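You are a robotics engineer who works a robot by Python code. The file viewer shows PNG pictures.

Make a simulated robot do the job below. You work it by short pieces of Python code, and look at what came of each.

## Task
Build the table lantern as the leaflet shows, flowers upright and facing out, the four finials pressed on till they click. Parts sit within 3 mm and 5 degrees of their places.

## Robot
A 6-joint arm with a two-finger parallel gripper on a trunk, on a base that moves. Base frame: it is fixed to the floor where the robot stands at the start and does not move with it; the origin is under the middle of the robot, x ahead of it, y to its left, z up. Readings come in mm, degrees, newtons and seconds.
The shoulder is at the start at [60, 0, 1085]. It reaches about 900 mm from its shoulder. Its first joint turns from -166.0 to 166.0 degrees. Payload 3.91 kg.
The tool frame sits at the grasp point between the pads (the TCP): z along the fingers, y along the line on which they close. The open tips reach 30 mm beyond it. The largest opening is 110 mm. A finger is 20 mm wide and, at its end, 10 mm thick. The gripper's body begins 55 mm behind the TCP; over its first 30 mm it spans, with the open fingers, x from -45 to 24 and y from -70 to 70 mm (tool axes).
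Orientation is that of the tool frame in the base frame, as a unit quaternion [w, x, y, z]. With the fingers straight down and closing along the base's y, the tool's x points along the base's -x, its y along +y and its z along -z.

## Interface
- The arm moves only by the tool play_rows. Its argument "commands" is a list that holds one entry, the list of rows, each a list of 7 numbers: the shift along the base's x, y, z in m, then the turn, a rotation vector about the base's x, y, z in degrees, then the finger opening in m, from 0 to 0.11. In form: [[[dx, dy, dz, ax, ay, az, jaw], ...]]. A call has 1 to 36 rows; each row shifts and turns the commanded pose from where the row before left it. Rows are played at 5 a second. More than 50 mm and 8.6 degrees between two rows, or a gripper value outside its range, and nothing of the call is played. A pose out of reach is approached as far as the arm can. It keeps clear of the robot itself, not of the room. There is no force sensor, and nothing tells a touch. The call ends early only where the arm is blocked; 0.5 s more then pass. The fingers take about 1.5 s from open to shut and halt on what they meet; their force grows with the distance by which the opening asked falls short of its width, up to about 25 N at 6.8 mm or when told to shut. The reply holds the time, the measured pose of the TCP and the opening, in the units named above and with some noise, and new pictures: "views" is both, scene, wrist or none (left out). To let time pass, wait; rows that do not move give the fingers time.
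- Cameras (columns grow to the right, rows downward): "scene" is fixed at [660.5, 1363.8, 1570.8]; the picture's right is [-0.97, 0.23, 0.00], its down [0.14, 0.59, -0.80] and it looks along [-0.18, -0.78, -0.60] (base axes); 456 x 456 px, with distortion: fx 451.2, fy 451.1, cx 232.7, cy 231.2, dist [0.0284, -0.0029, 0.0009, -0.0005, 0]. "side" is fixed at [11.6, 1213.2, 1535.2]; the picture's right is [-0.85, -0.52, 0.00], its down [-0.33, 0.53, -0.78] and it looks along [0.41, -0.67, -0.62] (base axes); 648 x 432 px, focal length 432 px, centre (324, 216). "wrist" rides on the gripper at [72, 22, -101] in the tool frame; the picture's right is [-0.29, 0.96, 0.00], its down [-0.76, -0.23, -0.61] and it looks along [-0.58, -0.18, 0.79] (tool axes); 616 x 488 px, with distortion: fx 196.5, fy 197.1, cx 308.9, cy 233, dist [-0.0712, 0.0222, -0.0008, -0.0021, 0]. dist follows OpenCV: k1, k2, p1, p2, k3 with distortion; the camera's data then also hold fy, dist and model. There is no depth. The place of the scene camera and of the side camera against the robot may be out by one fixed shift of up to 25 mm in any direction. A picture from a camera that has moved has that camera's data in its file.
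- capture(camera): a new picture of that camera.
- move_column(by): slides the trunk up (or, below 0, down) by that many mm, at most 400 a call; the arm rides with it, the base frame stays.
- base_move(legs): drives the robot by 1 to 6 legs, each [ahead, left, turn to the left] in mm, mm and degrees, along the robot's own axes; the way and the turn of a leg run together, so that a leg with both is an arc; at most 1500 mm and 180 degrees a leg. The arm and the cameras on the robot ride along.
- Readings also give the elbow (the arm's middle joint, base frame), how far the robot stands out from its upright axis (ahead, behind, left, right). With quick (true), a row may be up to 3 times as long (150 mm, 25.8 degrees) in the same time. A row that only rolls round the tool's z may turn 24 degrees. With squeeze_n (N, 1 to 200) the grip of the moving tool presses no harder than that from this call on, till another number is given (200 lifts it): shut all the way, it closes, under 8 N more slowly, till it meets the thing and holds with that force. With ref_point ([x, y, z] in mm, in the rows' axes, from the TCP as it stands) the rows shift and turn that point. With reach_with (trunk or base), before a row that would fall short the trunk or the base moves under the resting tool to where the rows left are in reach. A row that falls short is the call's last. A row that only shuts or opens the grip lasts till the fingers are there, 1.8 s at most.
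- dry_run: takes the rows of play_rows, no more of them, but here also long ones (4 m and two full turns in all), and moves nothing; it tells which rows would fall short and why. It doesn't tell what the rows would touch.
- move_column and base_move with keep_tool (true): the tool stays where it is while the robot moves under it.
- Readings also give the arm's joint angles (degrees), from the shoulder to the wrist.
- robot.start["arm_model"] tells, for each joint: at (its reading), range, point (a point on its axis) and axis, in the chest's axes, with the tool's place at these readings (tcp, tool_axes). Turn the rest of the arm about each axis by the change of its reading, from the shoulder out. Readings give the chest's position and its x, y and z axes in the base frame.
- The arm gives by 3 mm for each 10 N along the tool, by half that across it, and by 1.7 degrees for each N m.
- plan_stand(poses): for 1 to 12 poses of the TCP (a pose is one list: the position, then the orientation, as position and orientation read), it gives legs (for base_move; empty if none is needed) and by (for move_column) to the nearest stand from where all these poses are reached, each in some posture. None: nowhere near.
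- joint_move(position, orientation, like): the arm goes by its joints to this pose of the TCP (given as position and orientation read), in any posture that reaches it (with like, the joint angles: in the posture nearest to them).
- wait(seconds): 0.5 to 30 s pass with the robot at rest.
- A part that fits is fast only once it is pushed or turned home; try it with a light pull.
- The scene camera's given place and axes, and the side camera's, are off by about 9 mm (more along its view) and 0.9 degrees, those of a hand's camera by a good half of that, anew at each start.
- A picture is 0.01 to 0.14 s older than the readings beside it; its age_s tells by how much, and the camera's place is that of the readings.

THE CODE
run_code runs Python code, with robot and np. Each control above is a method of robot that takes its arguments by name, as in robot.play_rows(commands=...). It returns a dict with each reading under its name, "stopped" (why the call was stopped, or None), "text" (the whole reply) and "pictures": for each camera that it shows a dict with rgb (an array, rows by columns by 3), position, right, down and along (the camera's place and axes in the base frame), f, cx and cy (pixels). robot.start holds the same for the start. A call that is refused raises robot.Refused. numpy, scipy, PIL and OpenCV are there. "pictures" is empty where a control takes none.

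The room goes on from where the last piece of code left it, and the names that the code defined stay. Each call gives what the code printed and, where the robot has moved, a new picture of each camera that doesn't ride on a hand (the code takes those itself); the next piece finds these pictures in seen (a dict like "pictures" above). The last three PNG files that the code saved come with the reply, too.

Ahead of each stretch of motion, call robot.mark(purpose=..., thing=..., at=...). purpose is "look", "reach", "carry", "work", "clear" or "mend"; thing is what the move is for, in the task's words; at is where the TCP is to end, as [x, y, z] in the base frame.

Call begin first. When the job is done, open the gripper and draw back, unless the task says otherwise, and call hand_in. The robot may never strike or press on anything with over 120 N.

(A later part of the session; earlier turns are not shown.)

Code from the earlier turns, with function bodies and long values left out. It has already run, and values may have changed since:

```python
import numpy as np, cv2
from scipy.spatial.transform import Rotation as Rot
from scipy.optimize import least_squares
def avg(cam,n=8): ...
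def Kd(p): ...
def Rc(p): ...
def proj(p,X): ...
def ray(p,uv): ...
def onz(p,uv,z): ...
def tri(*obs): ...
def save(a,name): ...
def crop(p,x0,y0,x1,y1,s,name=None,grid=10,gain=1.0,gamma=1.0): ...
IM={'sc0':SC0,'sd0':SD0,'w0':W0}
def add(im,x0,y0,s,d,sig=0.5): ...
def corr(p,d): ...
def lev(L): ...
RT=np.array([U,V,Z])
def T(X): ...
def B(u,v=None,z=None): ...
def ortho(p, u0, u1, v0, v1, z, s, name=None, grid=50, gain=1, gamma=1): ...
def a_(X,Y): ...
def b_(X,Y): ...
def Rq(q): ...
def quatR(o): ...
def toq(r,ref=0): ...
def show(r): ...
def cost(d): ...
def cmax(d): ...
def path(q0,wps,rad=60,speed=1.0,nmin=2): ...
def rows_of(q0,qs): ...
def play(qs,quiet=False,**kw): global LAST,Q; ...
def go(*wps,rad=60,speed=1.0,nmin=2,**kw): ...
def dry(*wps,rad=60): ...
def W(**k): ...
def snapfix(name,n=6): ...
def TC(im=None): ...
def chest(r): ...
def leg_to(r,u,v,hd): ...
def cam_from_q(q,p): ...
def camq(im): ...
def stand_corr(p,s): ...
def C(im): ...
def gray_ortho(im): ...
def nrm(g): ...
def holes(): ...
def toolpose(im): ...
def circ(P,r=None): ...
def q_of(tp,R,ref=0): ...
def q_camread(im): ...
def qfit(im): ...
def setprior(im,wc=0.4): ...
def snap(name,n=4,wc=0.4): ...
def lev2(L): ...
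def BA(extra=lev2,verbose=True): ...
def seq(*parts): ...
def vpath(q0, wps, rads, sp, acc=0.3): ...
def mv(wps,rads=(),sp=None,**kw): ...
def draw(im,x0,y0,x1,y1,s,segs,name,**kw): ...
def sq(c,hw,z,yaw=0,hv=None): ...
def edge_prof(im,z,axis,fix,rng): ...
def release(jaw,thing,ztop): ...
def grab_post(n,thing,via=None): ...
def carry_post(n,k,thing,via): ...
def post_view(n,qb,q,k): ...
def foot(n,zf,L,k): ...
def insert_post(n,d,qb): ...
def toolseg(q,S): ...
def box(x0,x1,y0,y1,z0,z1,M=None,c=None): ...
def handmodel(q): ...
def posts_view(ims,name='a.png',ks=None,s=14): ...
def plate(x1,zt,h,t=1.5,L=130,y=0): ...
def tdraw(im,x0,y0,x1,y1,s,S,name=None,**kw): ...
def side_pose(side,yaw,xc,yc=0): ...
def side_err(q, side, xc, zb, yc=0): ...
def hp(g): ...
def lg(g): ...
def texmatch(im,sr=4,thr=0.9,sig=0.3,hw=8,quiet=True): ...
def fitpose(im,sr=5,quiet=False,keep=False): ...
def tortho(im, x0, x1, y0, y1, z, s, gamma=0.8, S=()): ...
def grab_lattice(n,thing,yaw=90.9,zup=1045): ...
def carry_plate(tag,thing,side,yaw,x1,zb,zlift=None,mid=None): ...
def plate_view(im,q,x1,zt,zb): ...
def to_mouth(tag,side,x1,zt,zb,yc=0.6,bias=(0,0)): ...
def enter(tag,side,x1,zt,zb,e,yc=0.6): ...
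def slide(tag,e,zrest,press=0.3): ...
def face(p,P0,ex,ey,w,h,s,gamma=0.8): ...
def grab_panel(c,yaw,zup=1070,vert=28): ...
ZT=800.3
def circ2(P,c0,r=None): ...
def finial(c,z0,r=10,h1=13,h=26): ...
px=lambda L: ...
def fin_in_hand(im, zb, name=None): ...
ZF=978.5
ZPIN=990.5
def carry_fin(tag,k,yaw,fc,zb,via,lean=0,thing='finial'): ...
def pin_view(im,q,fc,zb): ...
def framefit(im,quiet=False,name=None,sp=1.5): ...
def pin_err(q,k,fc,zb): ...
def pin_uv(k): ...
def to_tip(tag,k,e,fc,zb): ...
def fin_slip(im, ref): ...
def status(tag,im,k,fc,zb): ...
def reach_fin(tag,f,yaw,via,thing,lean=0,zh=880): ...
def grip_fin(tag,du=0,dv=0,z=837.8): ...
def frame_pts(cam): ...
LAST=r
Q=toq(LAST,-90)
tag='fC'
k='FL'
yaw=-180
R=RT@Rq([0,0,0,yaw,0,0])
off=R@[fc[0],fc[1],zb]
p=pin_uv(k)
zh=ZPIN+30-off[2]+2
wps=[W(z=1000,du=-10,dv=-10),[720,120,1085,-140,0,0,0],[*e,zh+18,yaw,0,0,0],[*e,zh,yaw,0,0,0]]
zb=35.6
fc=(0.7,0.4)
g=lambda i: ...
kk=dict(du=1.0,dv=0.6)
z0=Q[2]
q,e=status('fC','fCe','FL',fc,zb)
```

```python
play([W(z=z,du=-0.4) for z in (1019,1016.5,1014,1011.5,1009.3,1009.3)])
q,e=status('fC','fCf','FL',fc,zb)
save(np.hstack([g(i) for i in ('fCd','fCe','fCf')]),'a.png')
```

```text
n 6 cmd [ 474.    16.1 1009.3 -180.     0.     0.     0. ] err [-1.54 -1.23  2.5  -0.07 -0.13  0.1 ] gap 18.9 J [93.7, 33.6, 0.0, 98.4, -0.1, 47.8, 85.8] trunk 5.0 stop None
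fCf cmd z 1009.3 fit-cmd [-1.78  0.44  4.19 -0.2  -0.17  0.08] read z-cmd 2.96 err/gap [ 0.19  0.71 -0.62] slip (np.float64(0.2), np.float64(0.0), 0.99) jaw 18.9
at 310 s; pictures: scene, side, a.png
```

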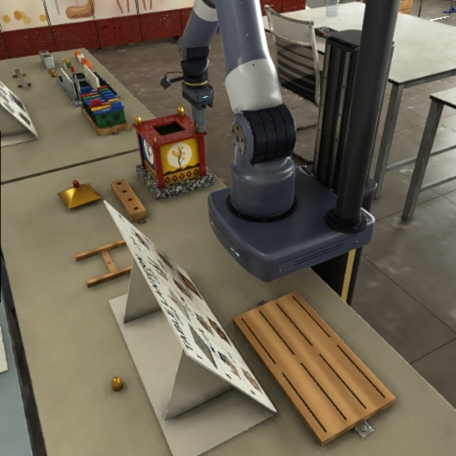

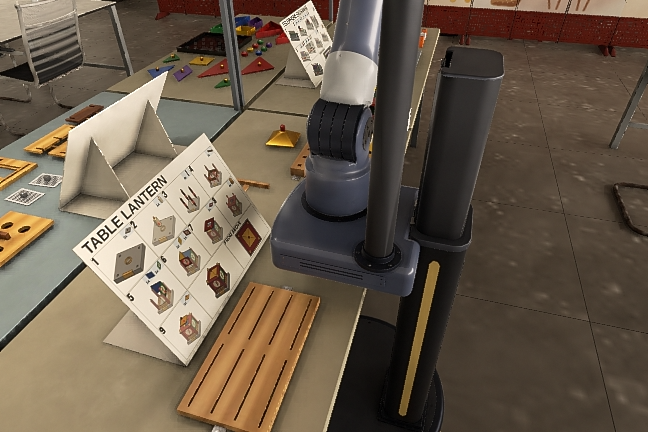

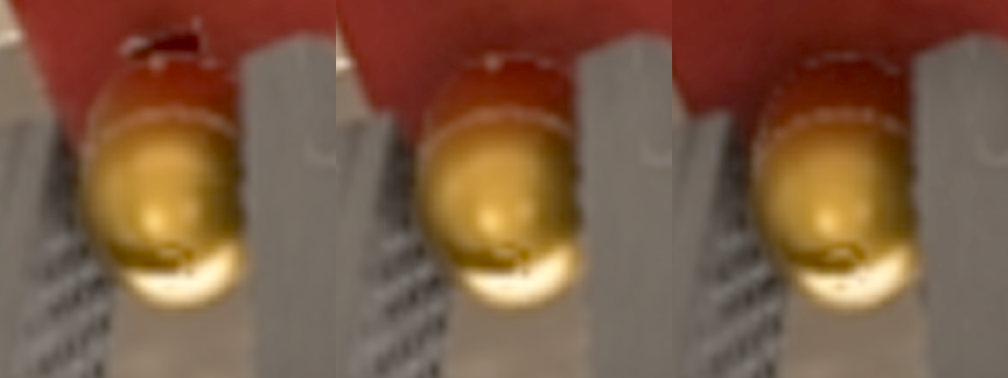

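```python
robot.mark(purpose='work',thing='finial (light pull to check the click)',at=B(Q[0],Q[1],1016).tolist())
play([W(z=z) for z in (1012.5,1016,1018.5,1020.5,1020.5)])
q,e=status('fC','fCp','FL',fc,zb)
save(np.hstack([crop(IM[i],270,0,440,240,4,None,grid=0) for i in ('fCf','fCp')]),'a.png')
```

```text
n 5 cmd [ 474.    16.1 1020.5 -180.     0.     0.     0. ] err [-0.29 -0.43 -1.9  -0.18 -0.21 -0.14] gap 18.9 J [93.6, 32.7, 0.0, 98.4, -0.2, 48.9, 86.0] trunk 5.0 stop None
fCp cmd z 1020.5 fit-cmd [-1.33  1.11 -1.03 -0.18 -0.2  -0.08] read z-cmd -2.34 err/gap [-0.23 -0.06  5.37] slip (np.float64(0.6), np.float64(0.0), 0.99) jaw 18.9
at 311 s; pictures: scene, side, a.png
```

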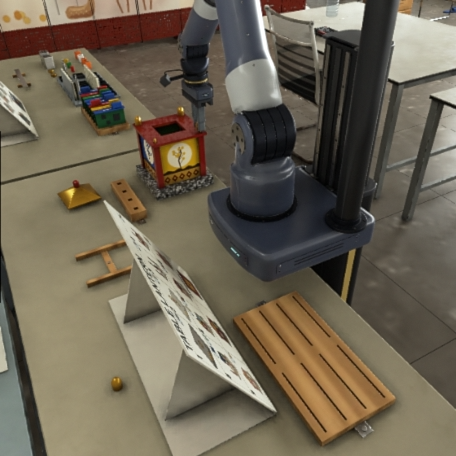

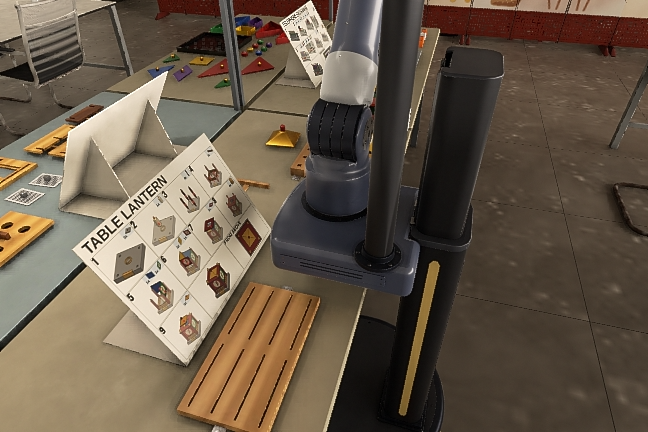

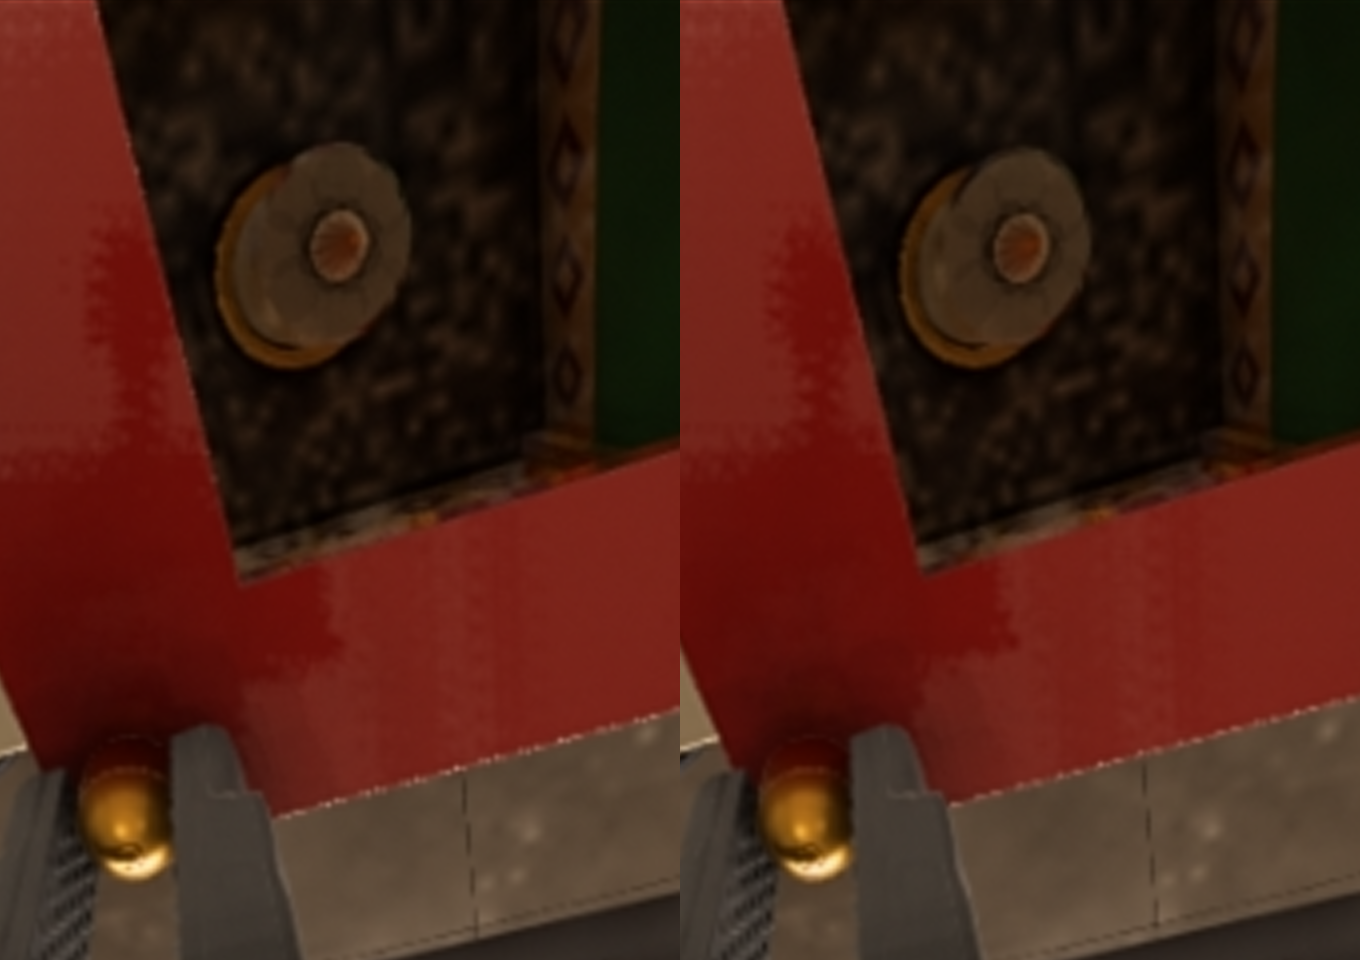

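```python
robot.mark(purpose='mend',thing='finial (did not click: lift clear, press again)',at=B(Q[0],Q[1],1032).tolist())
play([W(z=z) for z in (1024,1029,1033,1035)])
q,e=status('fC','fCq','FL',fc,zb); pin_view('fCq',q,fc,zb)
```

```text
n 4 cmd [ 474.    16.1 1035.  -180.     0.     0.     0. ] err [-0.58  1.2  -2.7  -0.18 -0.11 -0.01] gap 18.9 J [93.6, 31.1, 0.0, 97.9, -0.2, 51.0, 85.9] trunk 5.0 stop None
fCq cmd z 1035.0 fit-cmd [-1.69  1.29 -2.   -0.14 -0.17  0.01] read z-cmd -2.8 err/gap [ 0.11 -0.19 18.9 ] slip (np.float64(0.6), np.float64(0.0), 0.99) jaw 18.9
pin in tool (predicted) [array([ 0.83,  0.59, 42.5 ])]
at 312 s; pictures: scene, side, w.png
```

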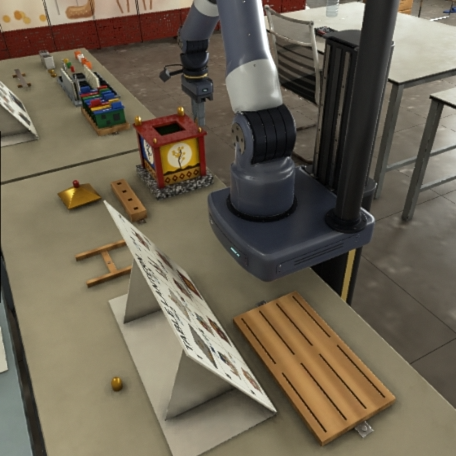

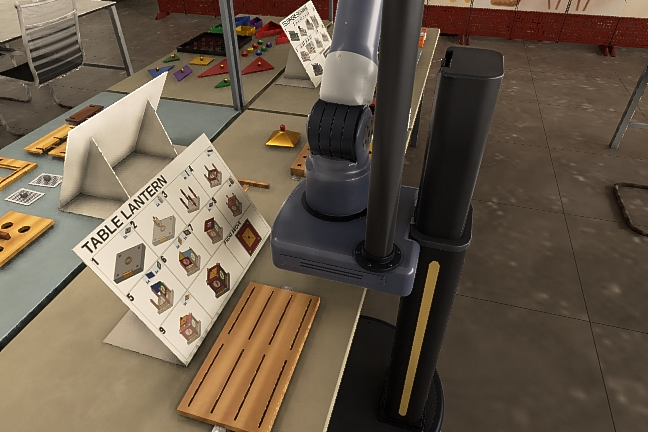

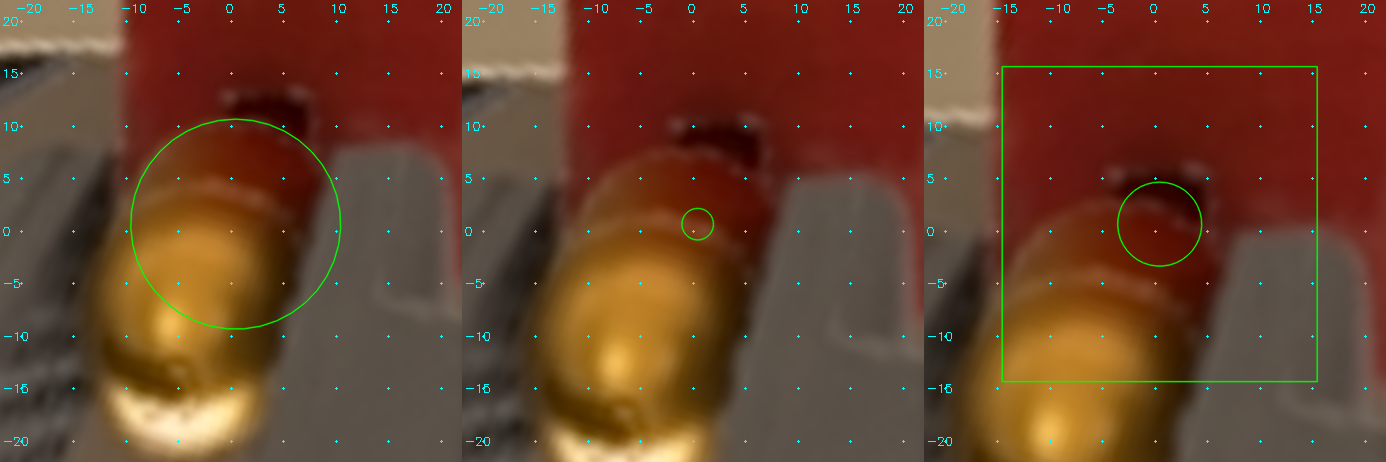

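```python
robot.mark(purpose='work',thing='finial (press on front left pin)',at=B(Q[0],Q[1],1013).tolist())
play([W(z=z,du=.2,dv=.2) for z in (1032,1029,1026,1023,1020,1017,1014,1011.5,1009.3,1007.5,1007.5)])
q,e=status('fC','fCr','FL',fc,zb)
save(np.hstack([g(i) for i in ('fCd','fCf','fCr')]),'a.png')
```

```text
n 11 cmd [ 474.2   16.3 1007.5 -180.     0.     0.     0. ] err [-0.7  -0.26  2.1  -0.07 -0.13  0.1 ] gap 19.1 J [93.6, 33.7, 0.0, 98.7, -0.2, 47.4, 85.9] trunk 5.0 stop None
fCr cmd z 1007.5 fit-cmd [-1.58  0.62  4.14 -0.04 -0.17  0.18] read z-cmd 2.39 err/gap [-0.19  0.38 -2.46] slip (np.float64(3.02), np.float64(-0.12), 0.99) jaw 19.1
at 315 s; pictures: scene, side, a.png
```

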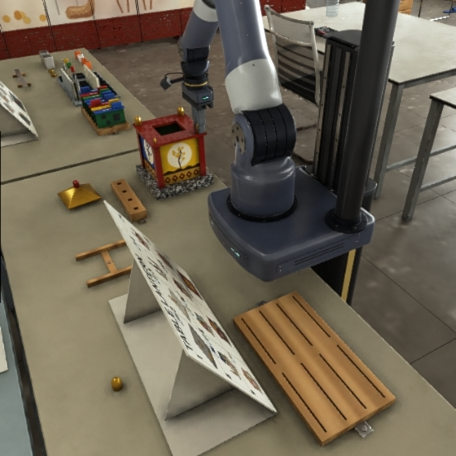

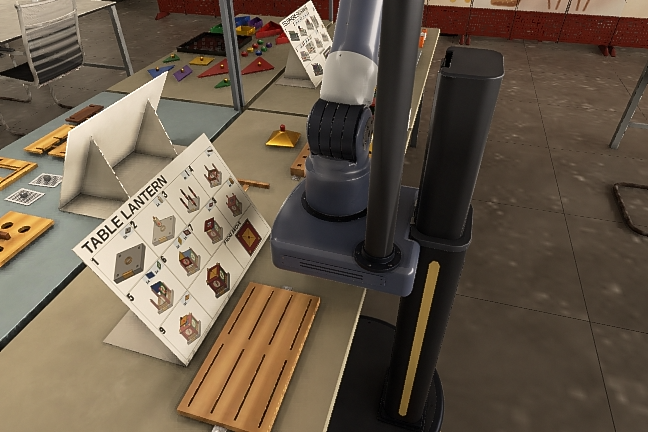

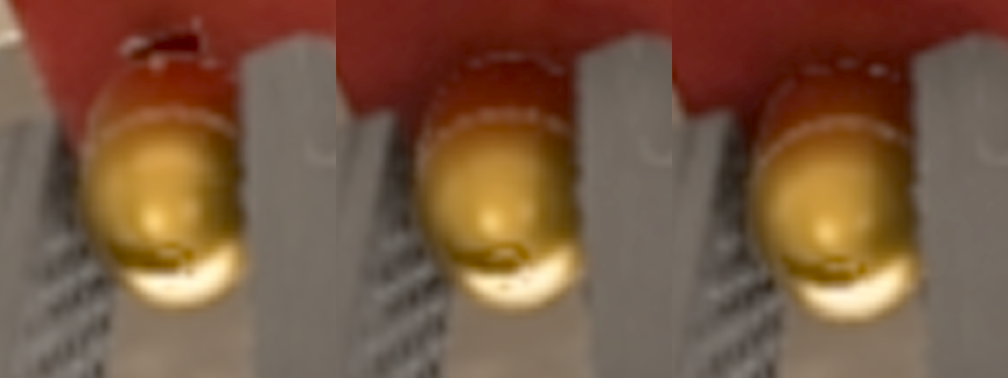

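```python
robot.mark(purpose='work',thing='finial (light pull to check the click)',at=B(Q[0],Q[1],1015).tolist())
play([W(z=z) for z in (1010.5,1014,1016.5,1018.5,1018.5)])
q,e=status('fC','fCs','FL',fc,zb)
save(np.hstack([crop(IM[i],270,0,440,240,4,None,grid=0) for i in ('fCr','fCs')]),'a.png')
```

```text
n 5 cmd [ 474.2   16.3 1018.5 -180.     0.     0.     0. ] err [-0.17  0.94 -2.4  -0.18 -0.13  0.1 ] gap 19.0 J [93.6, 32.9, 0.0, 98.7, -0.2, 48.4, 86.0] trunk 5.0 stop None
fCs cmd z 1018.5 fit-cmd [-1.49  1.42 -1.98 -0.15 -0.14 -0.02] read z-cmd -2.77 err/gap [-0.31 -0.54  2.42] slip (np.float64(3.23), np.float64(-0.12), 0.99) jaw 19.0
at 316 s; pictures: scene, side, a.png
```

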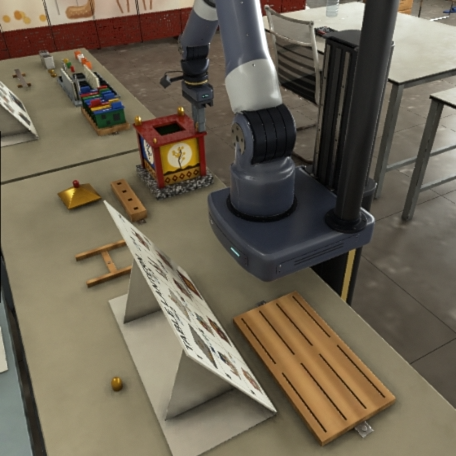

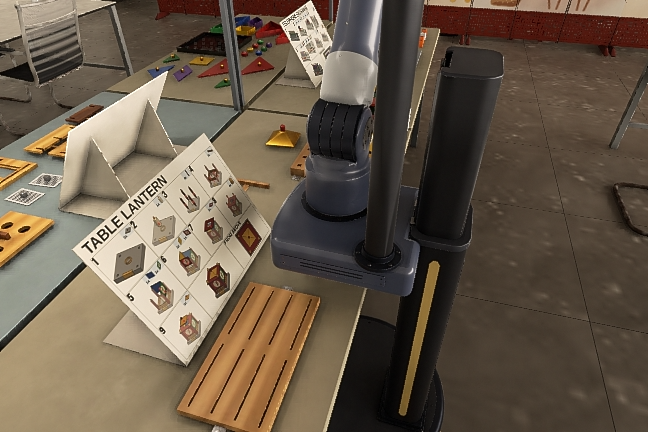

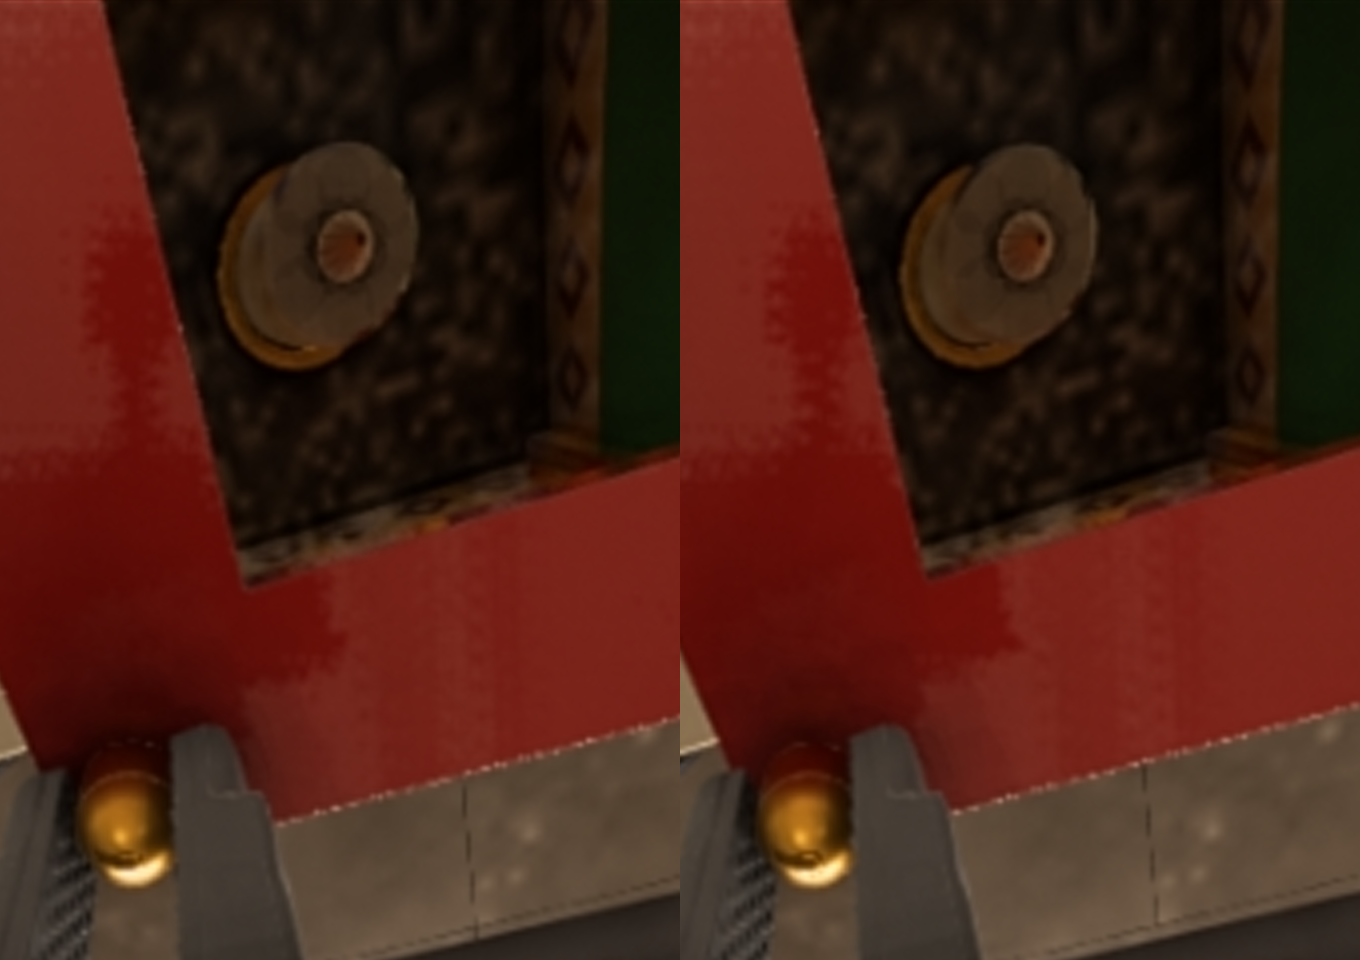

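```python
robot.mark(purpose='mend',thing='finial (did not click: lift clear, press again)',at=B(Q[0],Q[1],1058).tolist())
mv([W(z=1060)],[],[0.25])
zb=33.3
q,e=status('fC','fCt','FL',fc,zb); snap('fCt',n=10,wc=0); q=framefit('fCt'); pin_view('fCt',q,fc,zb)
g2=lambda i:(255*(crop(IM[i],284,156,326,226,10,None,grid=0)/255.)**0.6).astype(np.uint8)
save(np.hstack([g2(i) for i in ('fBc','fCc','fCt')]),'a.png')
```

```text
n 5 cmd [ 474.2   16.3 1060.  -180.     0.     0.     0. ] err [-1.18 -0.86 -3.3  -0.18 -0.13  0.1 ] gap 19.0 J [93.5, 28.5, 0.0, 96.4, -0.1, 55.1, 86.0] trunk 5.0 stop None
fCt cmd z 1060.0 fit-cmd [-0.38  0.5  -2.05 -0.19 -0.17  0.07] read z-cmd -3.14 err/gap [-1.41  0.44 46.15] slip (np.float64(3.23), np.float64(0.0), 0.98) jaw 19.0
fCt n 100 med 0.1 fit [ 473.8    16.73 1058.01 -180.19   -0.16    0.04] -cmd [-0.38  0.46 -1.99 -0.19 -0.16  0.04] -prior [0.3  0.96 1.16]
pin in tool (predicted) [array([-0.62, -0.08, 67.52])]
at 317 s; pictures: scene, side, w.png, a.png
```

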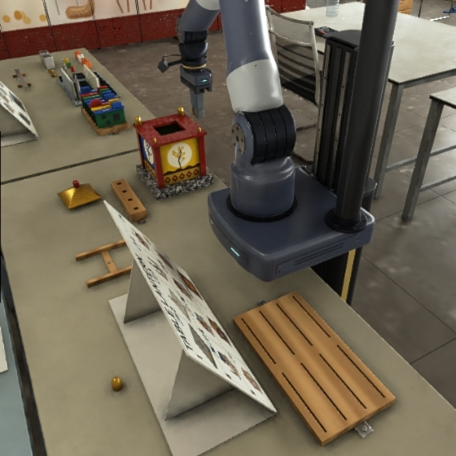

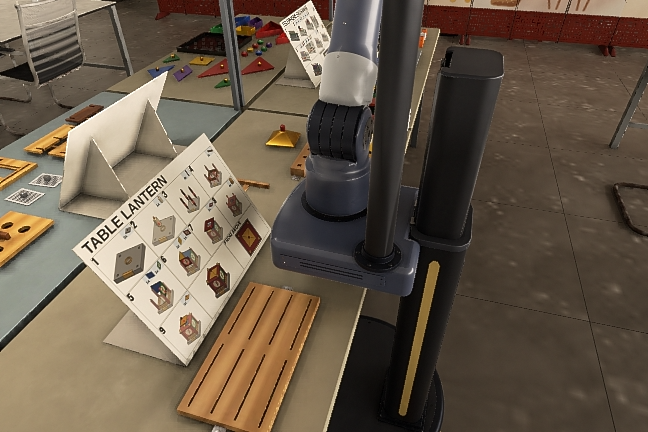

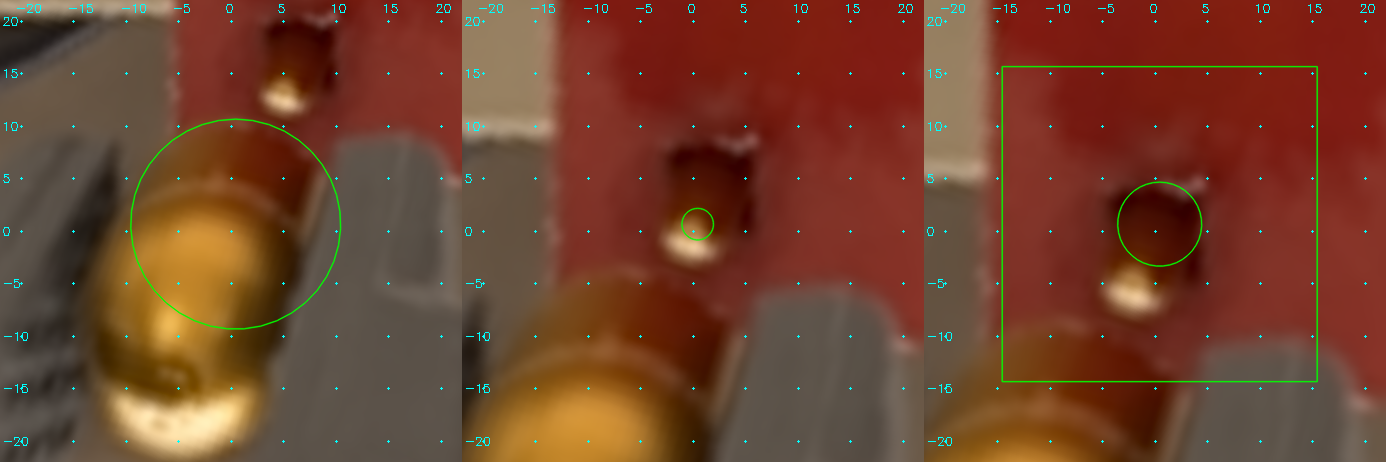

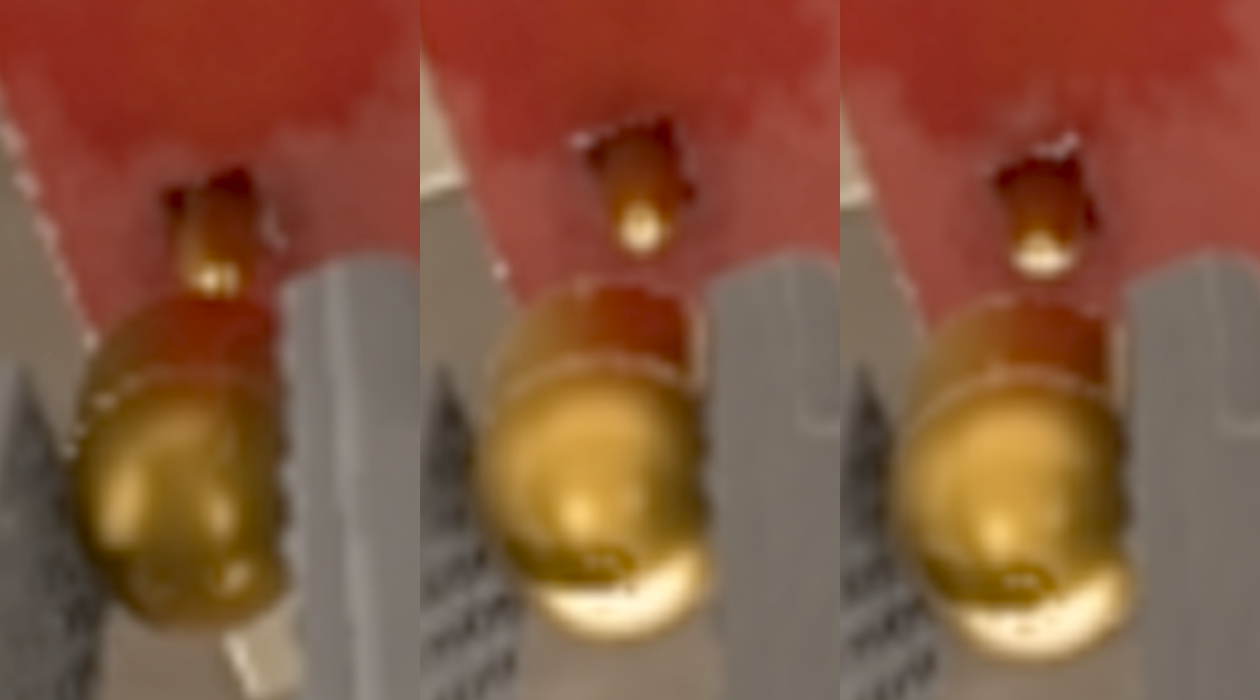

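```python
robot.mark(purpose='work',thing='finial (press on front left pin)',at=B(473.9,16.3,1012).tolist())
mv([W(z=1029.5,u=473.9)],[],[0.25],quiet=True)
q,e=status('fC','fCu','FL',fc,zb)
if np.hypot(*e[:2])<1.5:
    kk=dict(du=.4*e[0],dv=.4*e[1])
    play([W(z=z,**kk) for z in (1027,1024,1021,1018,1015,1012.5,1010,1007.6,1007.6,1007.6)])
    q,e=status('fC','fCv','FL',fc,zb)
```

```text
fCu cmd z 1029.5 fit-cmd [-0.35  0.42 -1.46 -0.19 -0.08 -0.  ] read z-cmd -3.51 err/gap [-1.21  0.48 16.24] slip (np.float64(3.23), np.float64(-0.12), 0.99) jaw 19.0
n 10 cmd [ 473.4   16.5 1007.6 -180.     0.     0.     0. ] err [-0.18 -0.18  2.   -0.07 -0.14  0.21] gap 19.0 J [93.6, 33.8, 0.0, 98.7, -0.2, 47.3, 85.9] trunk 5.0 stop None
fCv cmd z 1007.6 fit-cmd [-0.94  0.99  3.6  -0.24 -0.17  0.18] read z-cmd 1.54 err/gap [-0.09 -0.18 -0.6 ] slip (np.float64(3.63), np.float64(-0.12), 0.99) jaw 19.0
at 320 s; pictures: scene, side
```

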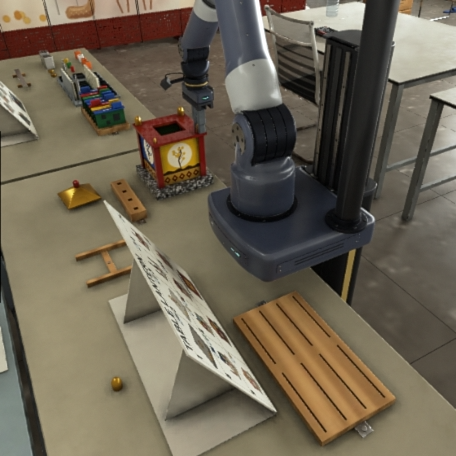

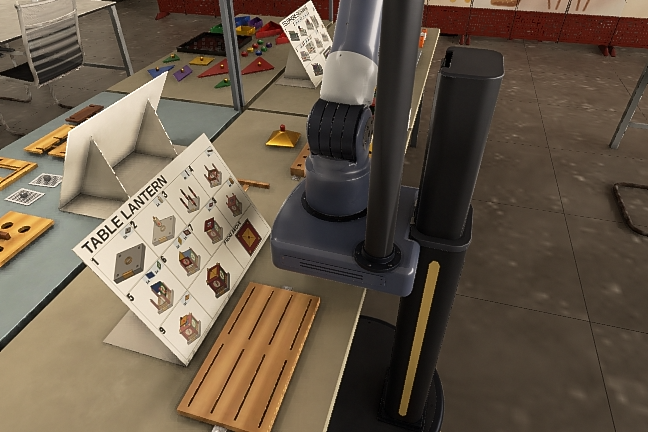

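```python
robot.mark(purpose='work',thing='finial (light pull to check the click)',at=B(Q[0],Q[1],1015).tolist())
play([W(z=z) for z in (1010.5,1013.5,1016,1018,1018)])
q,e=status('fC','fCw','FL',fc,zb)
```

```text
n 5 cmd [ 473.4   16.5 1018.  -180.     0.     0.     0. ] err [ 1.95 -0.34 -5.4  -0.07 -0.24  0.08] gap 18.9 J [93.5, 33.2, 0.0, 98.7, -0.3, 47.9, 86.2] trunk 5.0 stop None
fCw cmd z 1018.0 fit-cmd [-0.39  1.5  -6.46 -0.08 -0.44  0.88] read z-cmd -5.41 err/gap [-0.48 -0.28 -0.26] slip (np.float64(4.03), np.float64(-0.12), 0.98) jaw 18.9
at 322 s; pictures: scene, side
```

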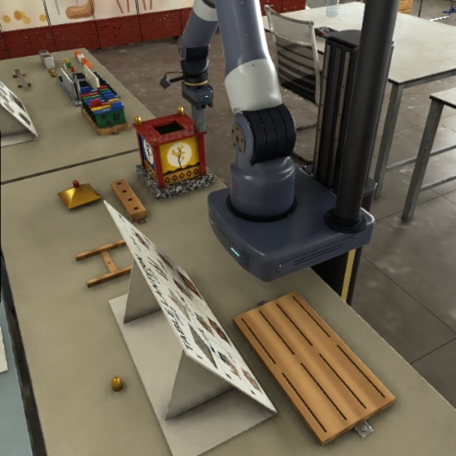

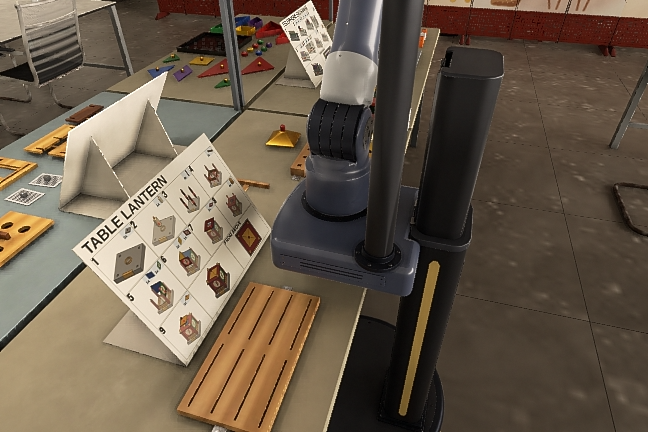

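```python
play([W(z=z) for z in (1015.5,1013,1011.5)])
q,e=status('fC','fCx','FL',fc,zb)
release(34,'finial',1085)
snap('fCy',wc=0); q=framefit('fCy')
fD=np.array([929.,602.])
print(T(onz(C('scf3'),np.array([117,383.]),812)) if True else 0)
save(draw('scf3',97,363,137,403,14,finial(fD,ZT,h=28),None),'a.png')
save(draw('scf3',29,264,69,304,14,finial((992.9,263.0),ZT,h=28),None),'b.png')
save(ortho(C('scf3'),680,1080,330,860,ZT,1.6),'w.png')
```

```text
n 3 cmd [ 473.4   16.5 1011.5 -180.     0.     0.     0. ] err [ 0.49 -0.78 -1.2  -0.07 -0.13  0.1 ] gap 18.9 J [93.7, 33.6, 0.0, 98.9, -0.1, 47.3, 85.9] trunk 5.0 stop None
fCx cmd z 1011.5 fit-cmd [-0.96  0.97 -0.53 -0.16 -0.17  0.1 ] read z-cmd -1.66 err/gap [-0.06 -0.21 -0.83] slip (np.float64(4.03), np.float64(-0.12), 0.98) jaw 18.9
fCy n 74 med 0.1 fit [ 472.93   18.22 1009.48 -180.27   -0.17    0.12] -cmd [-0.49  1.76 -2.02 -0.27 -0.17  0.12] -prior [-0.54  0.97  0.97]
[[929.3  604.13 812.  ]]
at 323 s; pictures: scene, side, a.png, b.png, w.png
```

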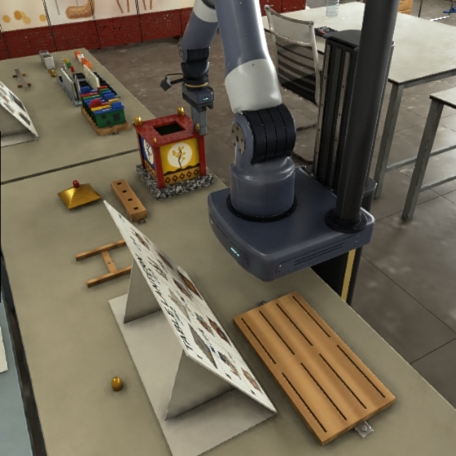

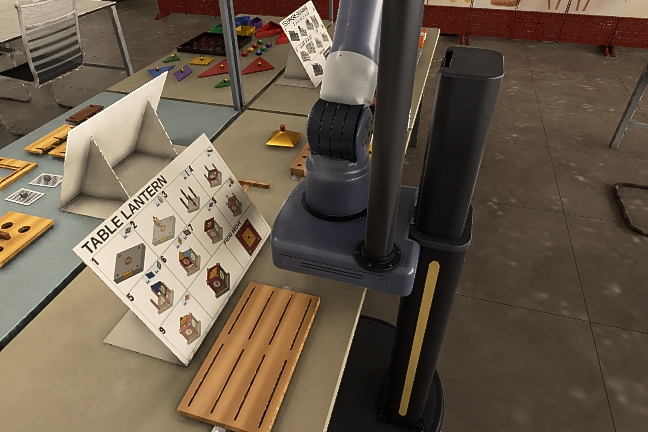

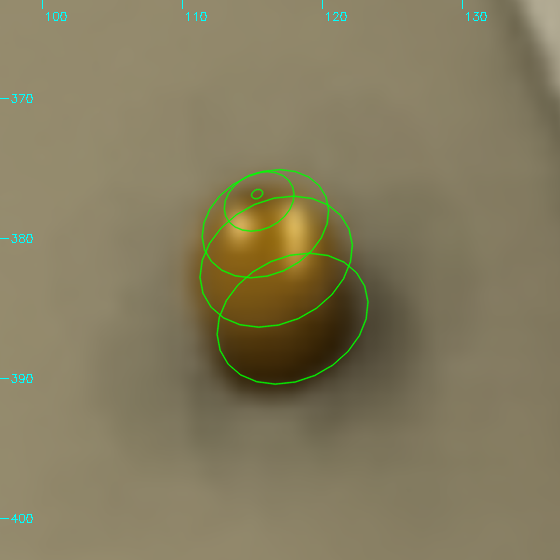

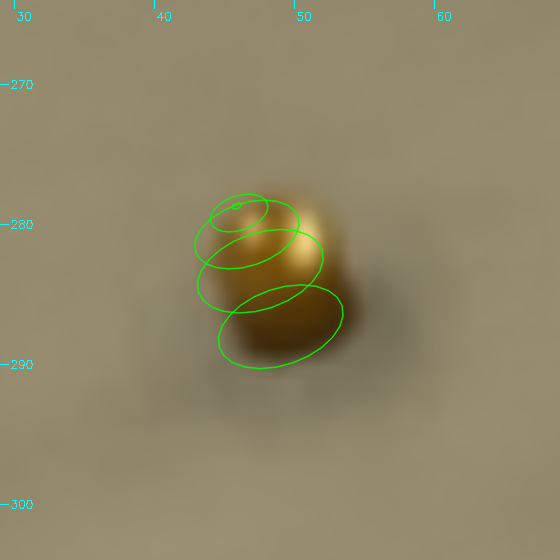

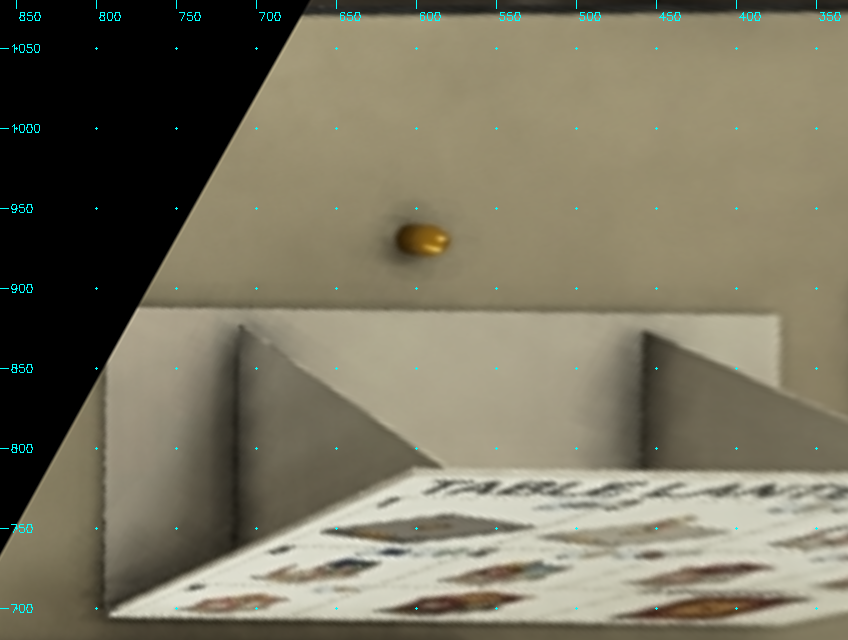

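```python
AM=robot.start['arm_model']
def fk(J,r=None):
    r=r or LAST; pts=[np.array(p,float) for p in AM['point']]+[np.array(AM['tcp'],float)]; ax=[np.array(a,float) for a in AM['axis']]; R=np.array(AM['tool_axes']).T
    for i in range(7):
        if i==2: continue
        Ri=Rot.from_rotvec(ax[i]/np.linalg.norm(ax[i])*np.radians(J[i]-AM['at'][i])).as_matrix()
        for j in range(i+1,8): pts[j]=pts[i]+Ri@(pts[j]-pts[i])
        for j in range(i+1,7): ax[j]=Ri@ax[j]
        R=Ri@R
    A=np.array(r['chest axes']).T; return np.array([T(A@p+r['chest position']) for p in pts]),A@R
def ik(q,J0):
    idx=[0,1,3,4,5,6]
    def f(x):
        J=np.zeros(7); J[idx]=x; P,R=fk(J); return np.r_[P[7]-q[:3],Rot.from_matrix(R@Rq(q).T).as_rotvec(degrees=True)*3]
    J=np.zeros(7); J[idx]=least_squares(f,np.array(J0)[idx]).x; return J
LF=np.array([[690+151*t,v,800+263*t] for t in np.linspace(0,1,30) for v in np.linspace(375,795,43)]+[[u,v,z] for v in (460,712) for t in np.linspace(0,1,12) for u,z in [(872-t*60,800+t*210)]])
def segd(a,b,X):
    t=np.clip((X-a)@(b-a)/((b-a)@(b-a)),0,1); return np.linalg.norm(X-a-t[:,None]*(b-a),axis=1).min()
def clear(qs):
    J=np.array(LAST['joint angles'])
    for q in qs:
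        J=ik(q,J); P,R=fk(J); Rt=RT@R; tp=lambda *x:P[7]+Rt@np.array(x,float)
        body=min(segd(tp(x,-75,z),tp(x,75,z),LF) for x in (-45,30) for z in (-55,-90,-125))
        print(q[:5].round(0),'J',J[[0,1,3,4,5,6]].round(0),'upper',int(segd(P[1],P[3],LF)),'fore',int(segd(P[4],P[5],LF)),'wrist',int(segd(P[5],tp(0,0,-90),LF)),'cam',int(segd(tp(72,22,-101),tp(40,12,-140),LF)),'body',int(body),'tips',int(segd(tp(0,-25,30),tp(0,25,30),LF)))
print(fk(LAST['joint angles'])[0][[3,7]].round(1),T(LAST['elbow']),toq(LAST,-180))
print(RT@Rq([0,0,0,0,15,0])@[0,0,-1])
L=18; fD=np.array([930.,603.]); ax_=RT@Rq([0,0,0,0,L,0])@[0,0,1]
cD=np.array([*fD,ZT+13])-ax_*21.5; print(cD)
wps=[W(z=1085,jaw=38),[790,230,1140,-100,5,0,38],[965,560,1150,-10,L,0,38],[965,603,990,0,L,0,38],[cD[0],cD[1],910,0,L,0,38],[cD[0],cD[1],880,0,L,0,38]]
rads=[(30,60),(150,150),(110,80),(60,40),(30,20)]; sp=[0.6,1,1,1,0.7,0.4]
qs=vpath(Q,wps,rads,sp); print(len(qs)); clear(list(qs[::2])+[np.array([cD[0],cD[1],cD[2],0,L,0,38])])
print(robot.dry_run(commands=[rows_of(Q,qs[:36])])['text'])
```

```text
[[ 489.9  242.4 1464.1]
 [ 473.    16.6 1008.6]] [ 489.84  242.07 1466.1 ] [ 473.1    16.52 1008.9  -180.07   -0.13    0.1    33.7 ]
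[ 0.26 -0.    0.97]
[936.64 603.   833.75]
33
[ 473.   16. 1023. -180.    0.] J [94. 32. 98. -0. 50. 86.] upper 333 fore 506 wrist 496 cam 476 body 413 tips 438
[ 480.   21. 1074. -178.    0.] J [93. 26. 97.  0. 57. 85.] upper 333 fore 512 wrist 507 cam 483 body 425 tips 448
[ 537.   59. 1096. -164.    1.] J [ 85.  19. 102.   1.  59.  78.] upper 333 fore 485 wrist 454 cam 415 body 382 tips 397
[ 599.  101. 1107. -148.    2.] J [ 74.  14. 106.   2.  61.  73.] upper 333 fore 444 wrist 391 cam 341 body 335 tips 339
[ 662.  144. 1118. -132.    3.] J [ 61.  11. 107.   3.  63.  69.] upper 333 fore 399 wrist 330 cam 279 body 287 tips 281
[ 721.  188. 1127. -117.    4.] J [ 49.  10. 106.   4.  65.  66.] upper 333 fore 358 wrist 276 cam 231 body 230 tips 221
[ 771.  236. 1135. -101.    6.] J [ 37.  11. 104.   5.  68.  61.] upper 333 fore 326 wrist 230 cam 200 body 180 tips 154
[ 813.  287. 1140.  -85.    7.] J [ 26.  13. 100.   7.  70.  56.] upper 333 fore 303 wrist 195 cam 188 body 149 tips 94
[ 849.  342. 1143.  -69.    9.] J [16. 17. 96.  8. 73. 50.] upper 333 fore 290 wrist 175 cam 191 body 140 tips 58
[ 880.  400. 1145.  -54.   12.] J [ 7. 21. 90.  9. 77. 44.] upper 333 fore 290 wrist 177 cam 197 body 139 tips 55
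[ 910.  457. 1147.  -38.   14.] J [-2. 27. 82.  9. 82. 37.] upper 333 fore 302 wrist 191 cam 204 body 144 tips 73
[ 940.  515. 1141.  -22.   16.] J [-9. 34. 72.  8. 88. 30.] upper 333 fore 307 wrist 205 cam 207 body 151 tips 95
[ 964.  571. 1097.   -7.   18.] J [-16.  44.  64.   7.  88.  22.] upper 315 fore 276 wrist 191 cam 175 body 139 tips 110
[ 964.  596. 1013.   -2.   18.] J [-19.  52.  66.   6.  79.  18.] upper 293 fore 217 wrist 154 cam 110 body 109 tips 136
[949. 603. 945.   0.  18.] J [-20.  58.  69.   6.  70.  17.] upper 276 fore 167 wrist 139 cam 70 body 109 tips 128
[937. 603. 898.   0.  18.] J [-21.  62.  72.   7.  64.  16.] upper 260 fore 133 wrist 142 cam 74 body 101 tips 111
[937. 603. 880.   0.  18.] J [-21.  64.  71.   7.  62.  16.] upper 251 fore 124 wrist 147 cam 82 body 96 tips 107
[937. 603. 834.   0.  18.] J [-21.  69.  69.   7.  58.  16.] upper 225 fore 100 wrist 161 cam 105 body 84 tips 100
every row is in reach
at 323 s; pictures: scene, side
```

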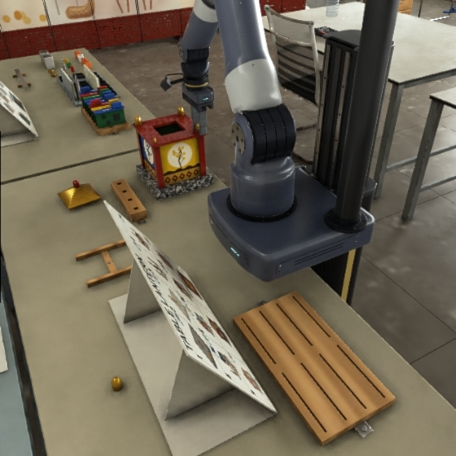

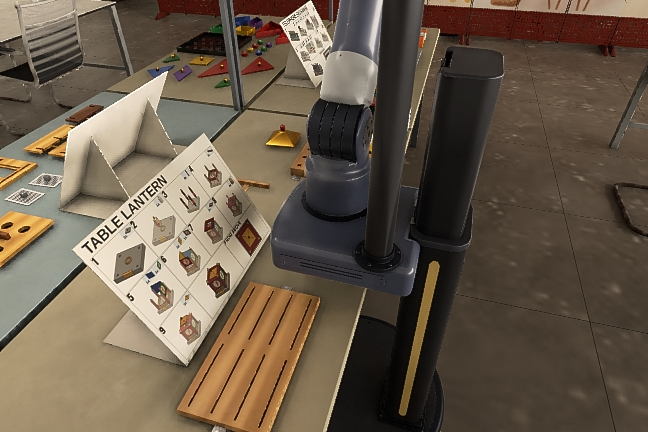

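```python
save(crop(IM['sdf3'],40,50,260,240,5,None),'w.png')
for nm,p in (('topR',(166,70)),('topL',(69,118))):
    print(nm,[T(onz(C('sdf3'),np.array(p,float),z)).round(0) for z in (1040,1063,1090)])
for nm,p in (('baseL',(59,209)),('baseR',(200,150))):
    print(nm,T(onz(C('sdf3'),np.array(p,float),ZT)).round(0))
save(ortho(C('fCh'),1000,1300,0,500,ZT,2),'a.png')
```

```text
topR [array([[1199.,  -16., 1040.]]), array([[1158.,   40., 1063.]]), array([[1110.,  104., 1090.]])]
topL [array([[1243.,  365., 1040.]]), array([[1200.,  402., 1063.]]), array([[1149.,  446., 1090.]])]
baseL [[1299.  459.  800.]]
baseR [[1087.   50.  800.]]
at 323 s; pictures: w.png, a.png
```

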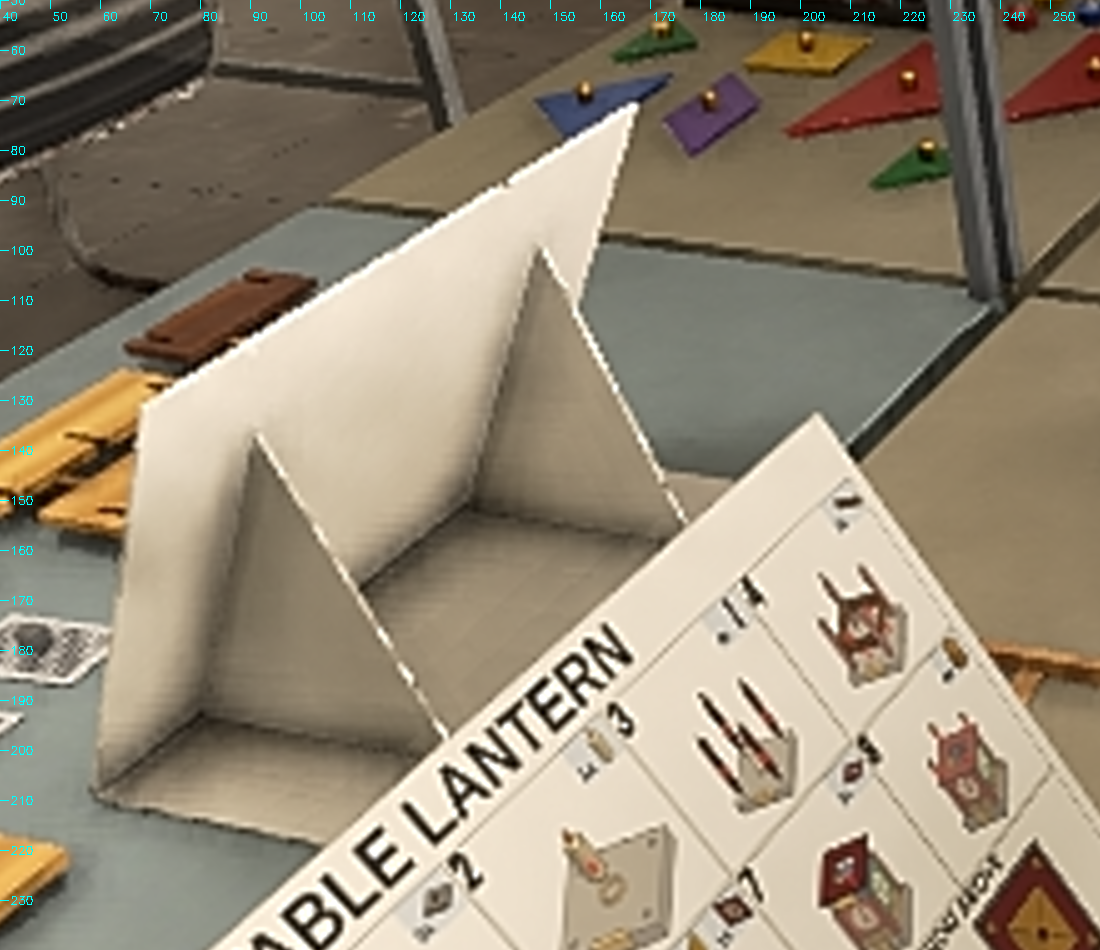

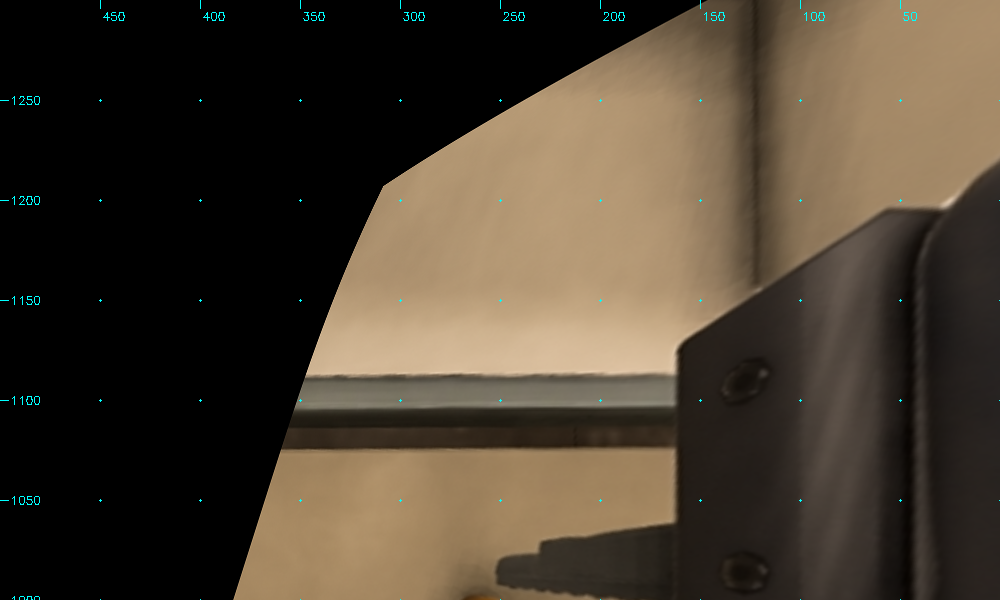

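```python
cD=np.array([930+23.5*np.tan(np.radians(L)),603.,836.8])
wps=[W(z=1085,jaw=38),[790,230,1140,-100,5,0,38],[960,560,1150,-10,L,0,38],[960,603,990,0,L,0,38],[cD[0],cD[1],912,0,L,0,38],[cD[0],cD[1],882,0,L,0,38]]
robot.mark(purpose='reach',thing='fourth finial',at=B(*cD).tolist())
mv(wps,rads,sp)
snap('fDh',n=6,wc=0); q=qfit('fDh'); print(q)
def foot_view(im,c,s=14,dz=0,z0=ZT,h=20):
    o=ortho(C(im),c[0]-h,c[0]+h,c[1]-h,c[1]+h,z0-dz,s,grid=5,gamma=.8)
    cv2.circle(o,(h*s,h*s),10*s,(0,255,0),1,cv2.LINE_AA); return o
save(foot_view('fDh',fD,dz=1.5),'w.png'); save(crop(IM['fDh'],0,0,616,300,2,None,grid=0),'a.png')
```

```text
n 33 cmd [937.6 603.  882.    0.   18.    0.   38. ] err [ 0.76  2.14 -3.3   0.08  0.14 -0.27] gap 37.7 J [-21.0, 63.7, 0.0, 71.1, 6.7, 62.4, 16.2] trunk 5.0 stop None
[938.04 605.4  878.42   0.11  18.1   -0.24]
at 331 s; pictures: scene, side, w.png, a.png
```

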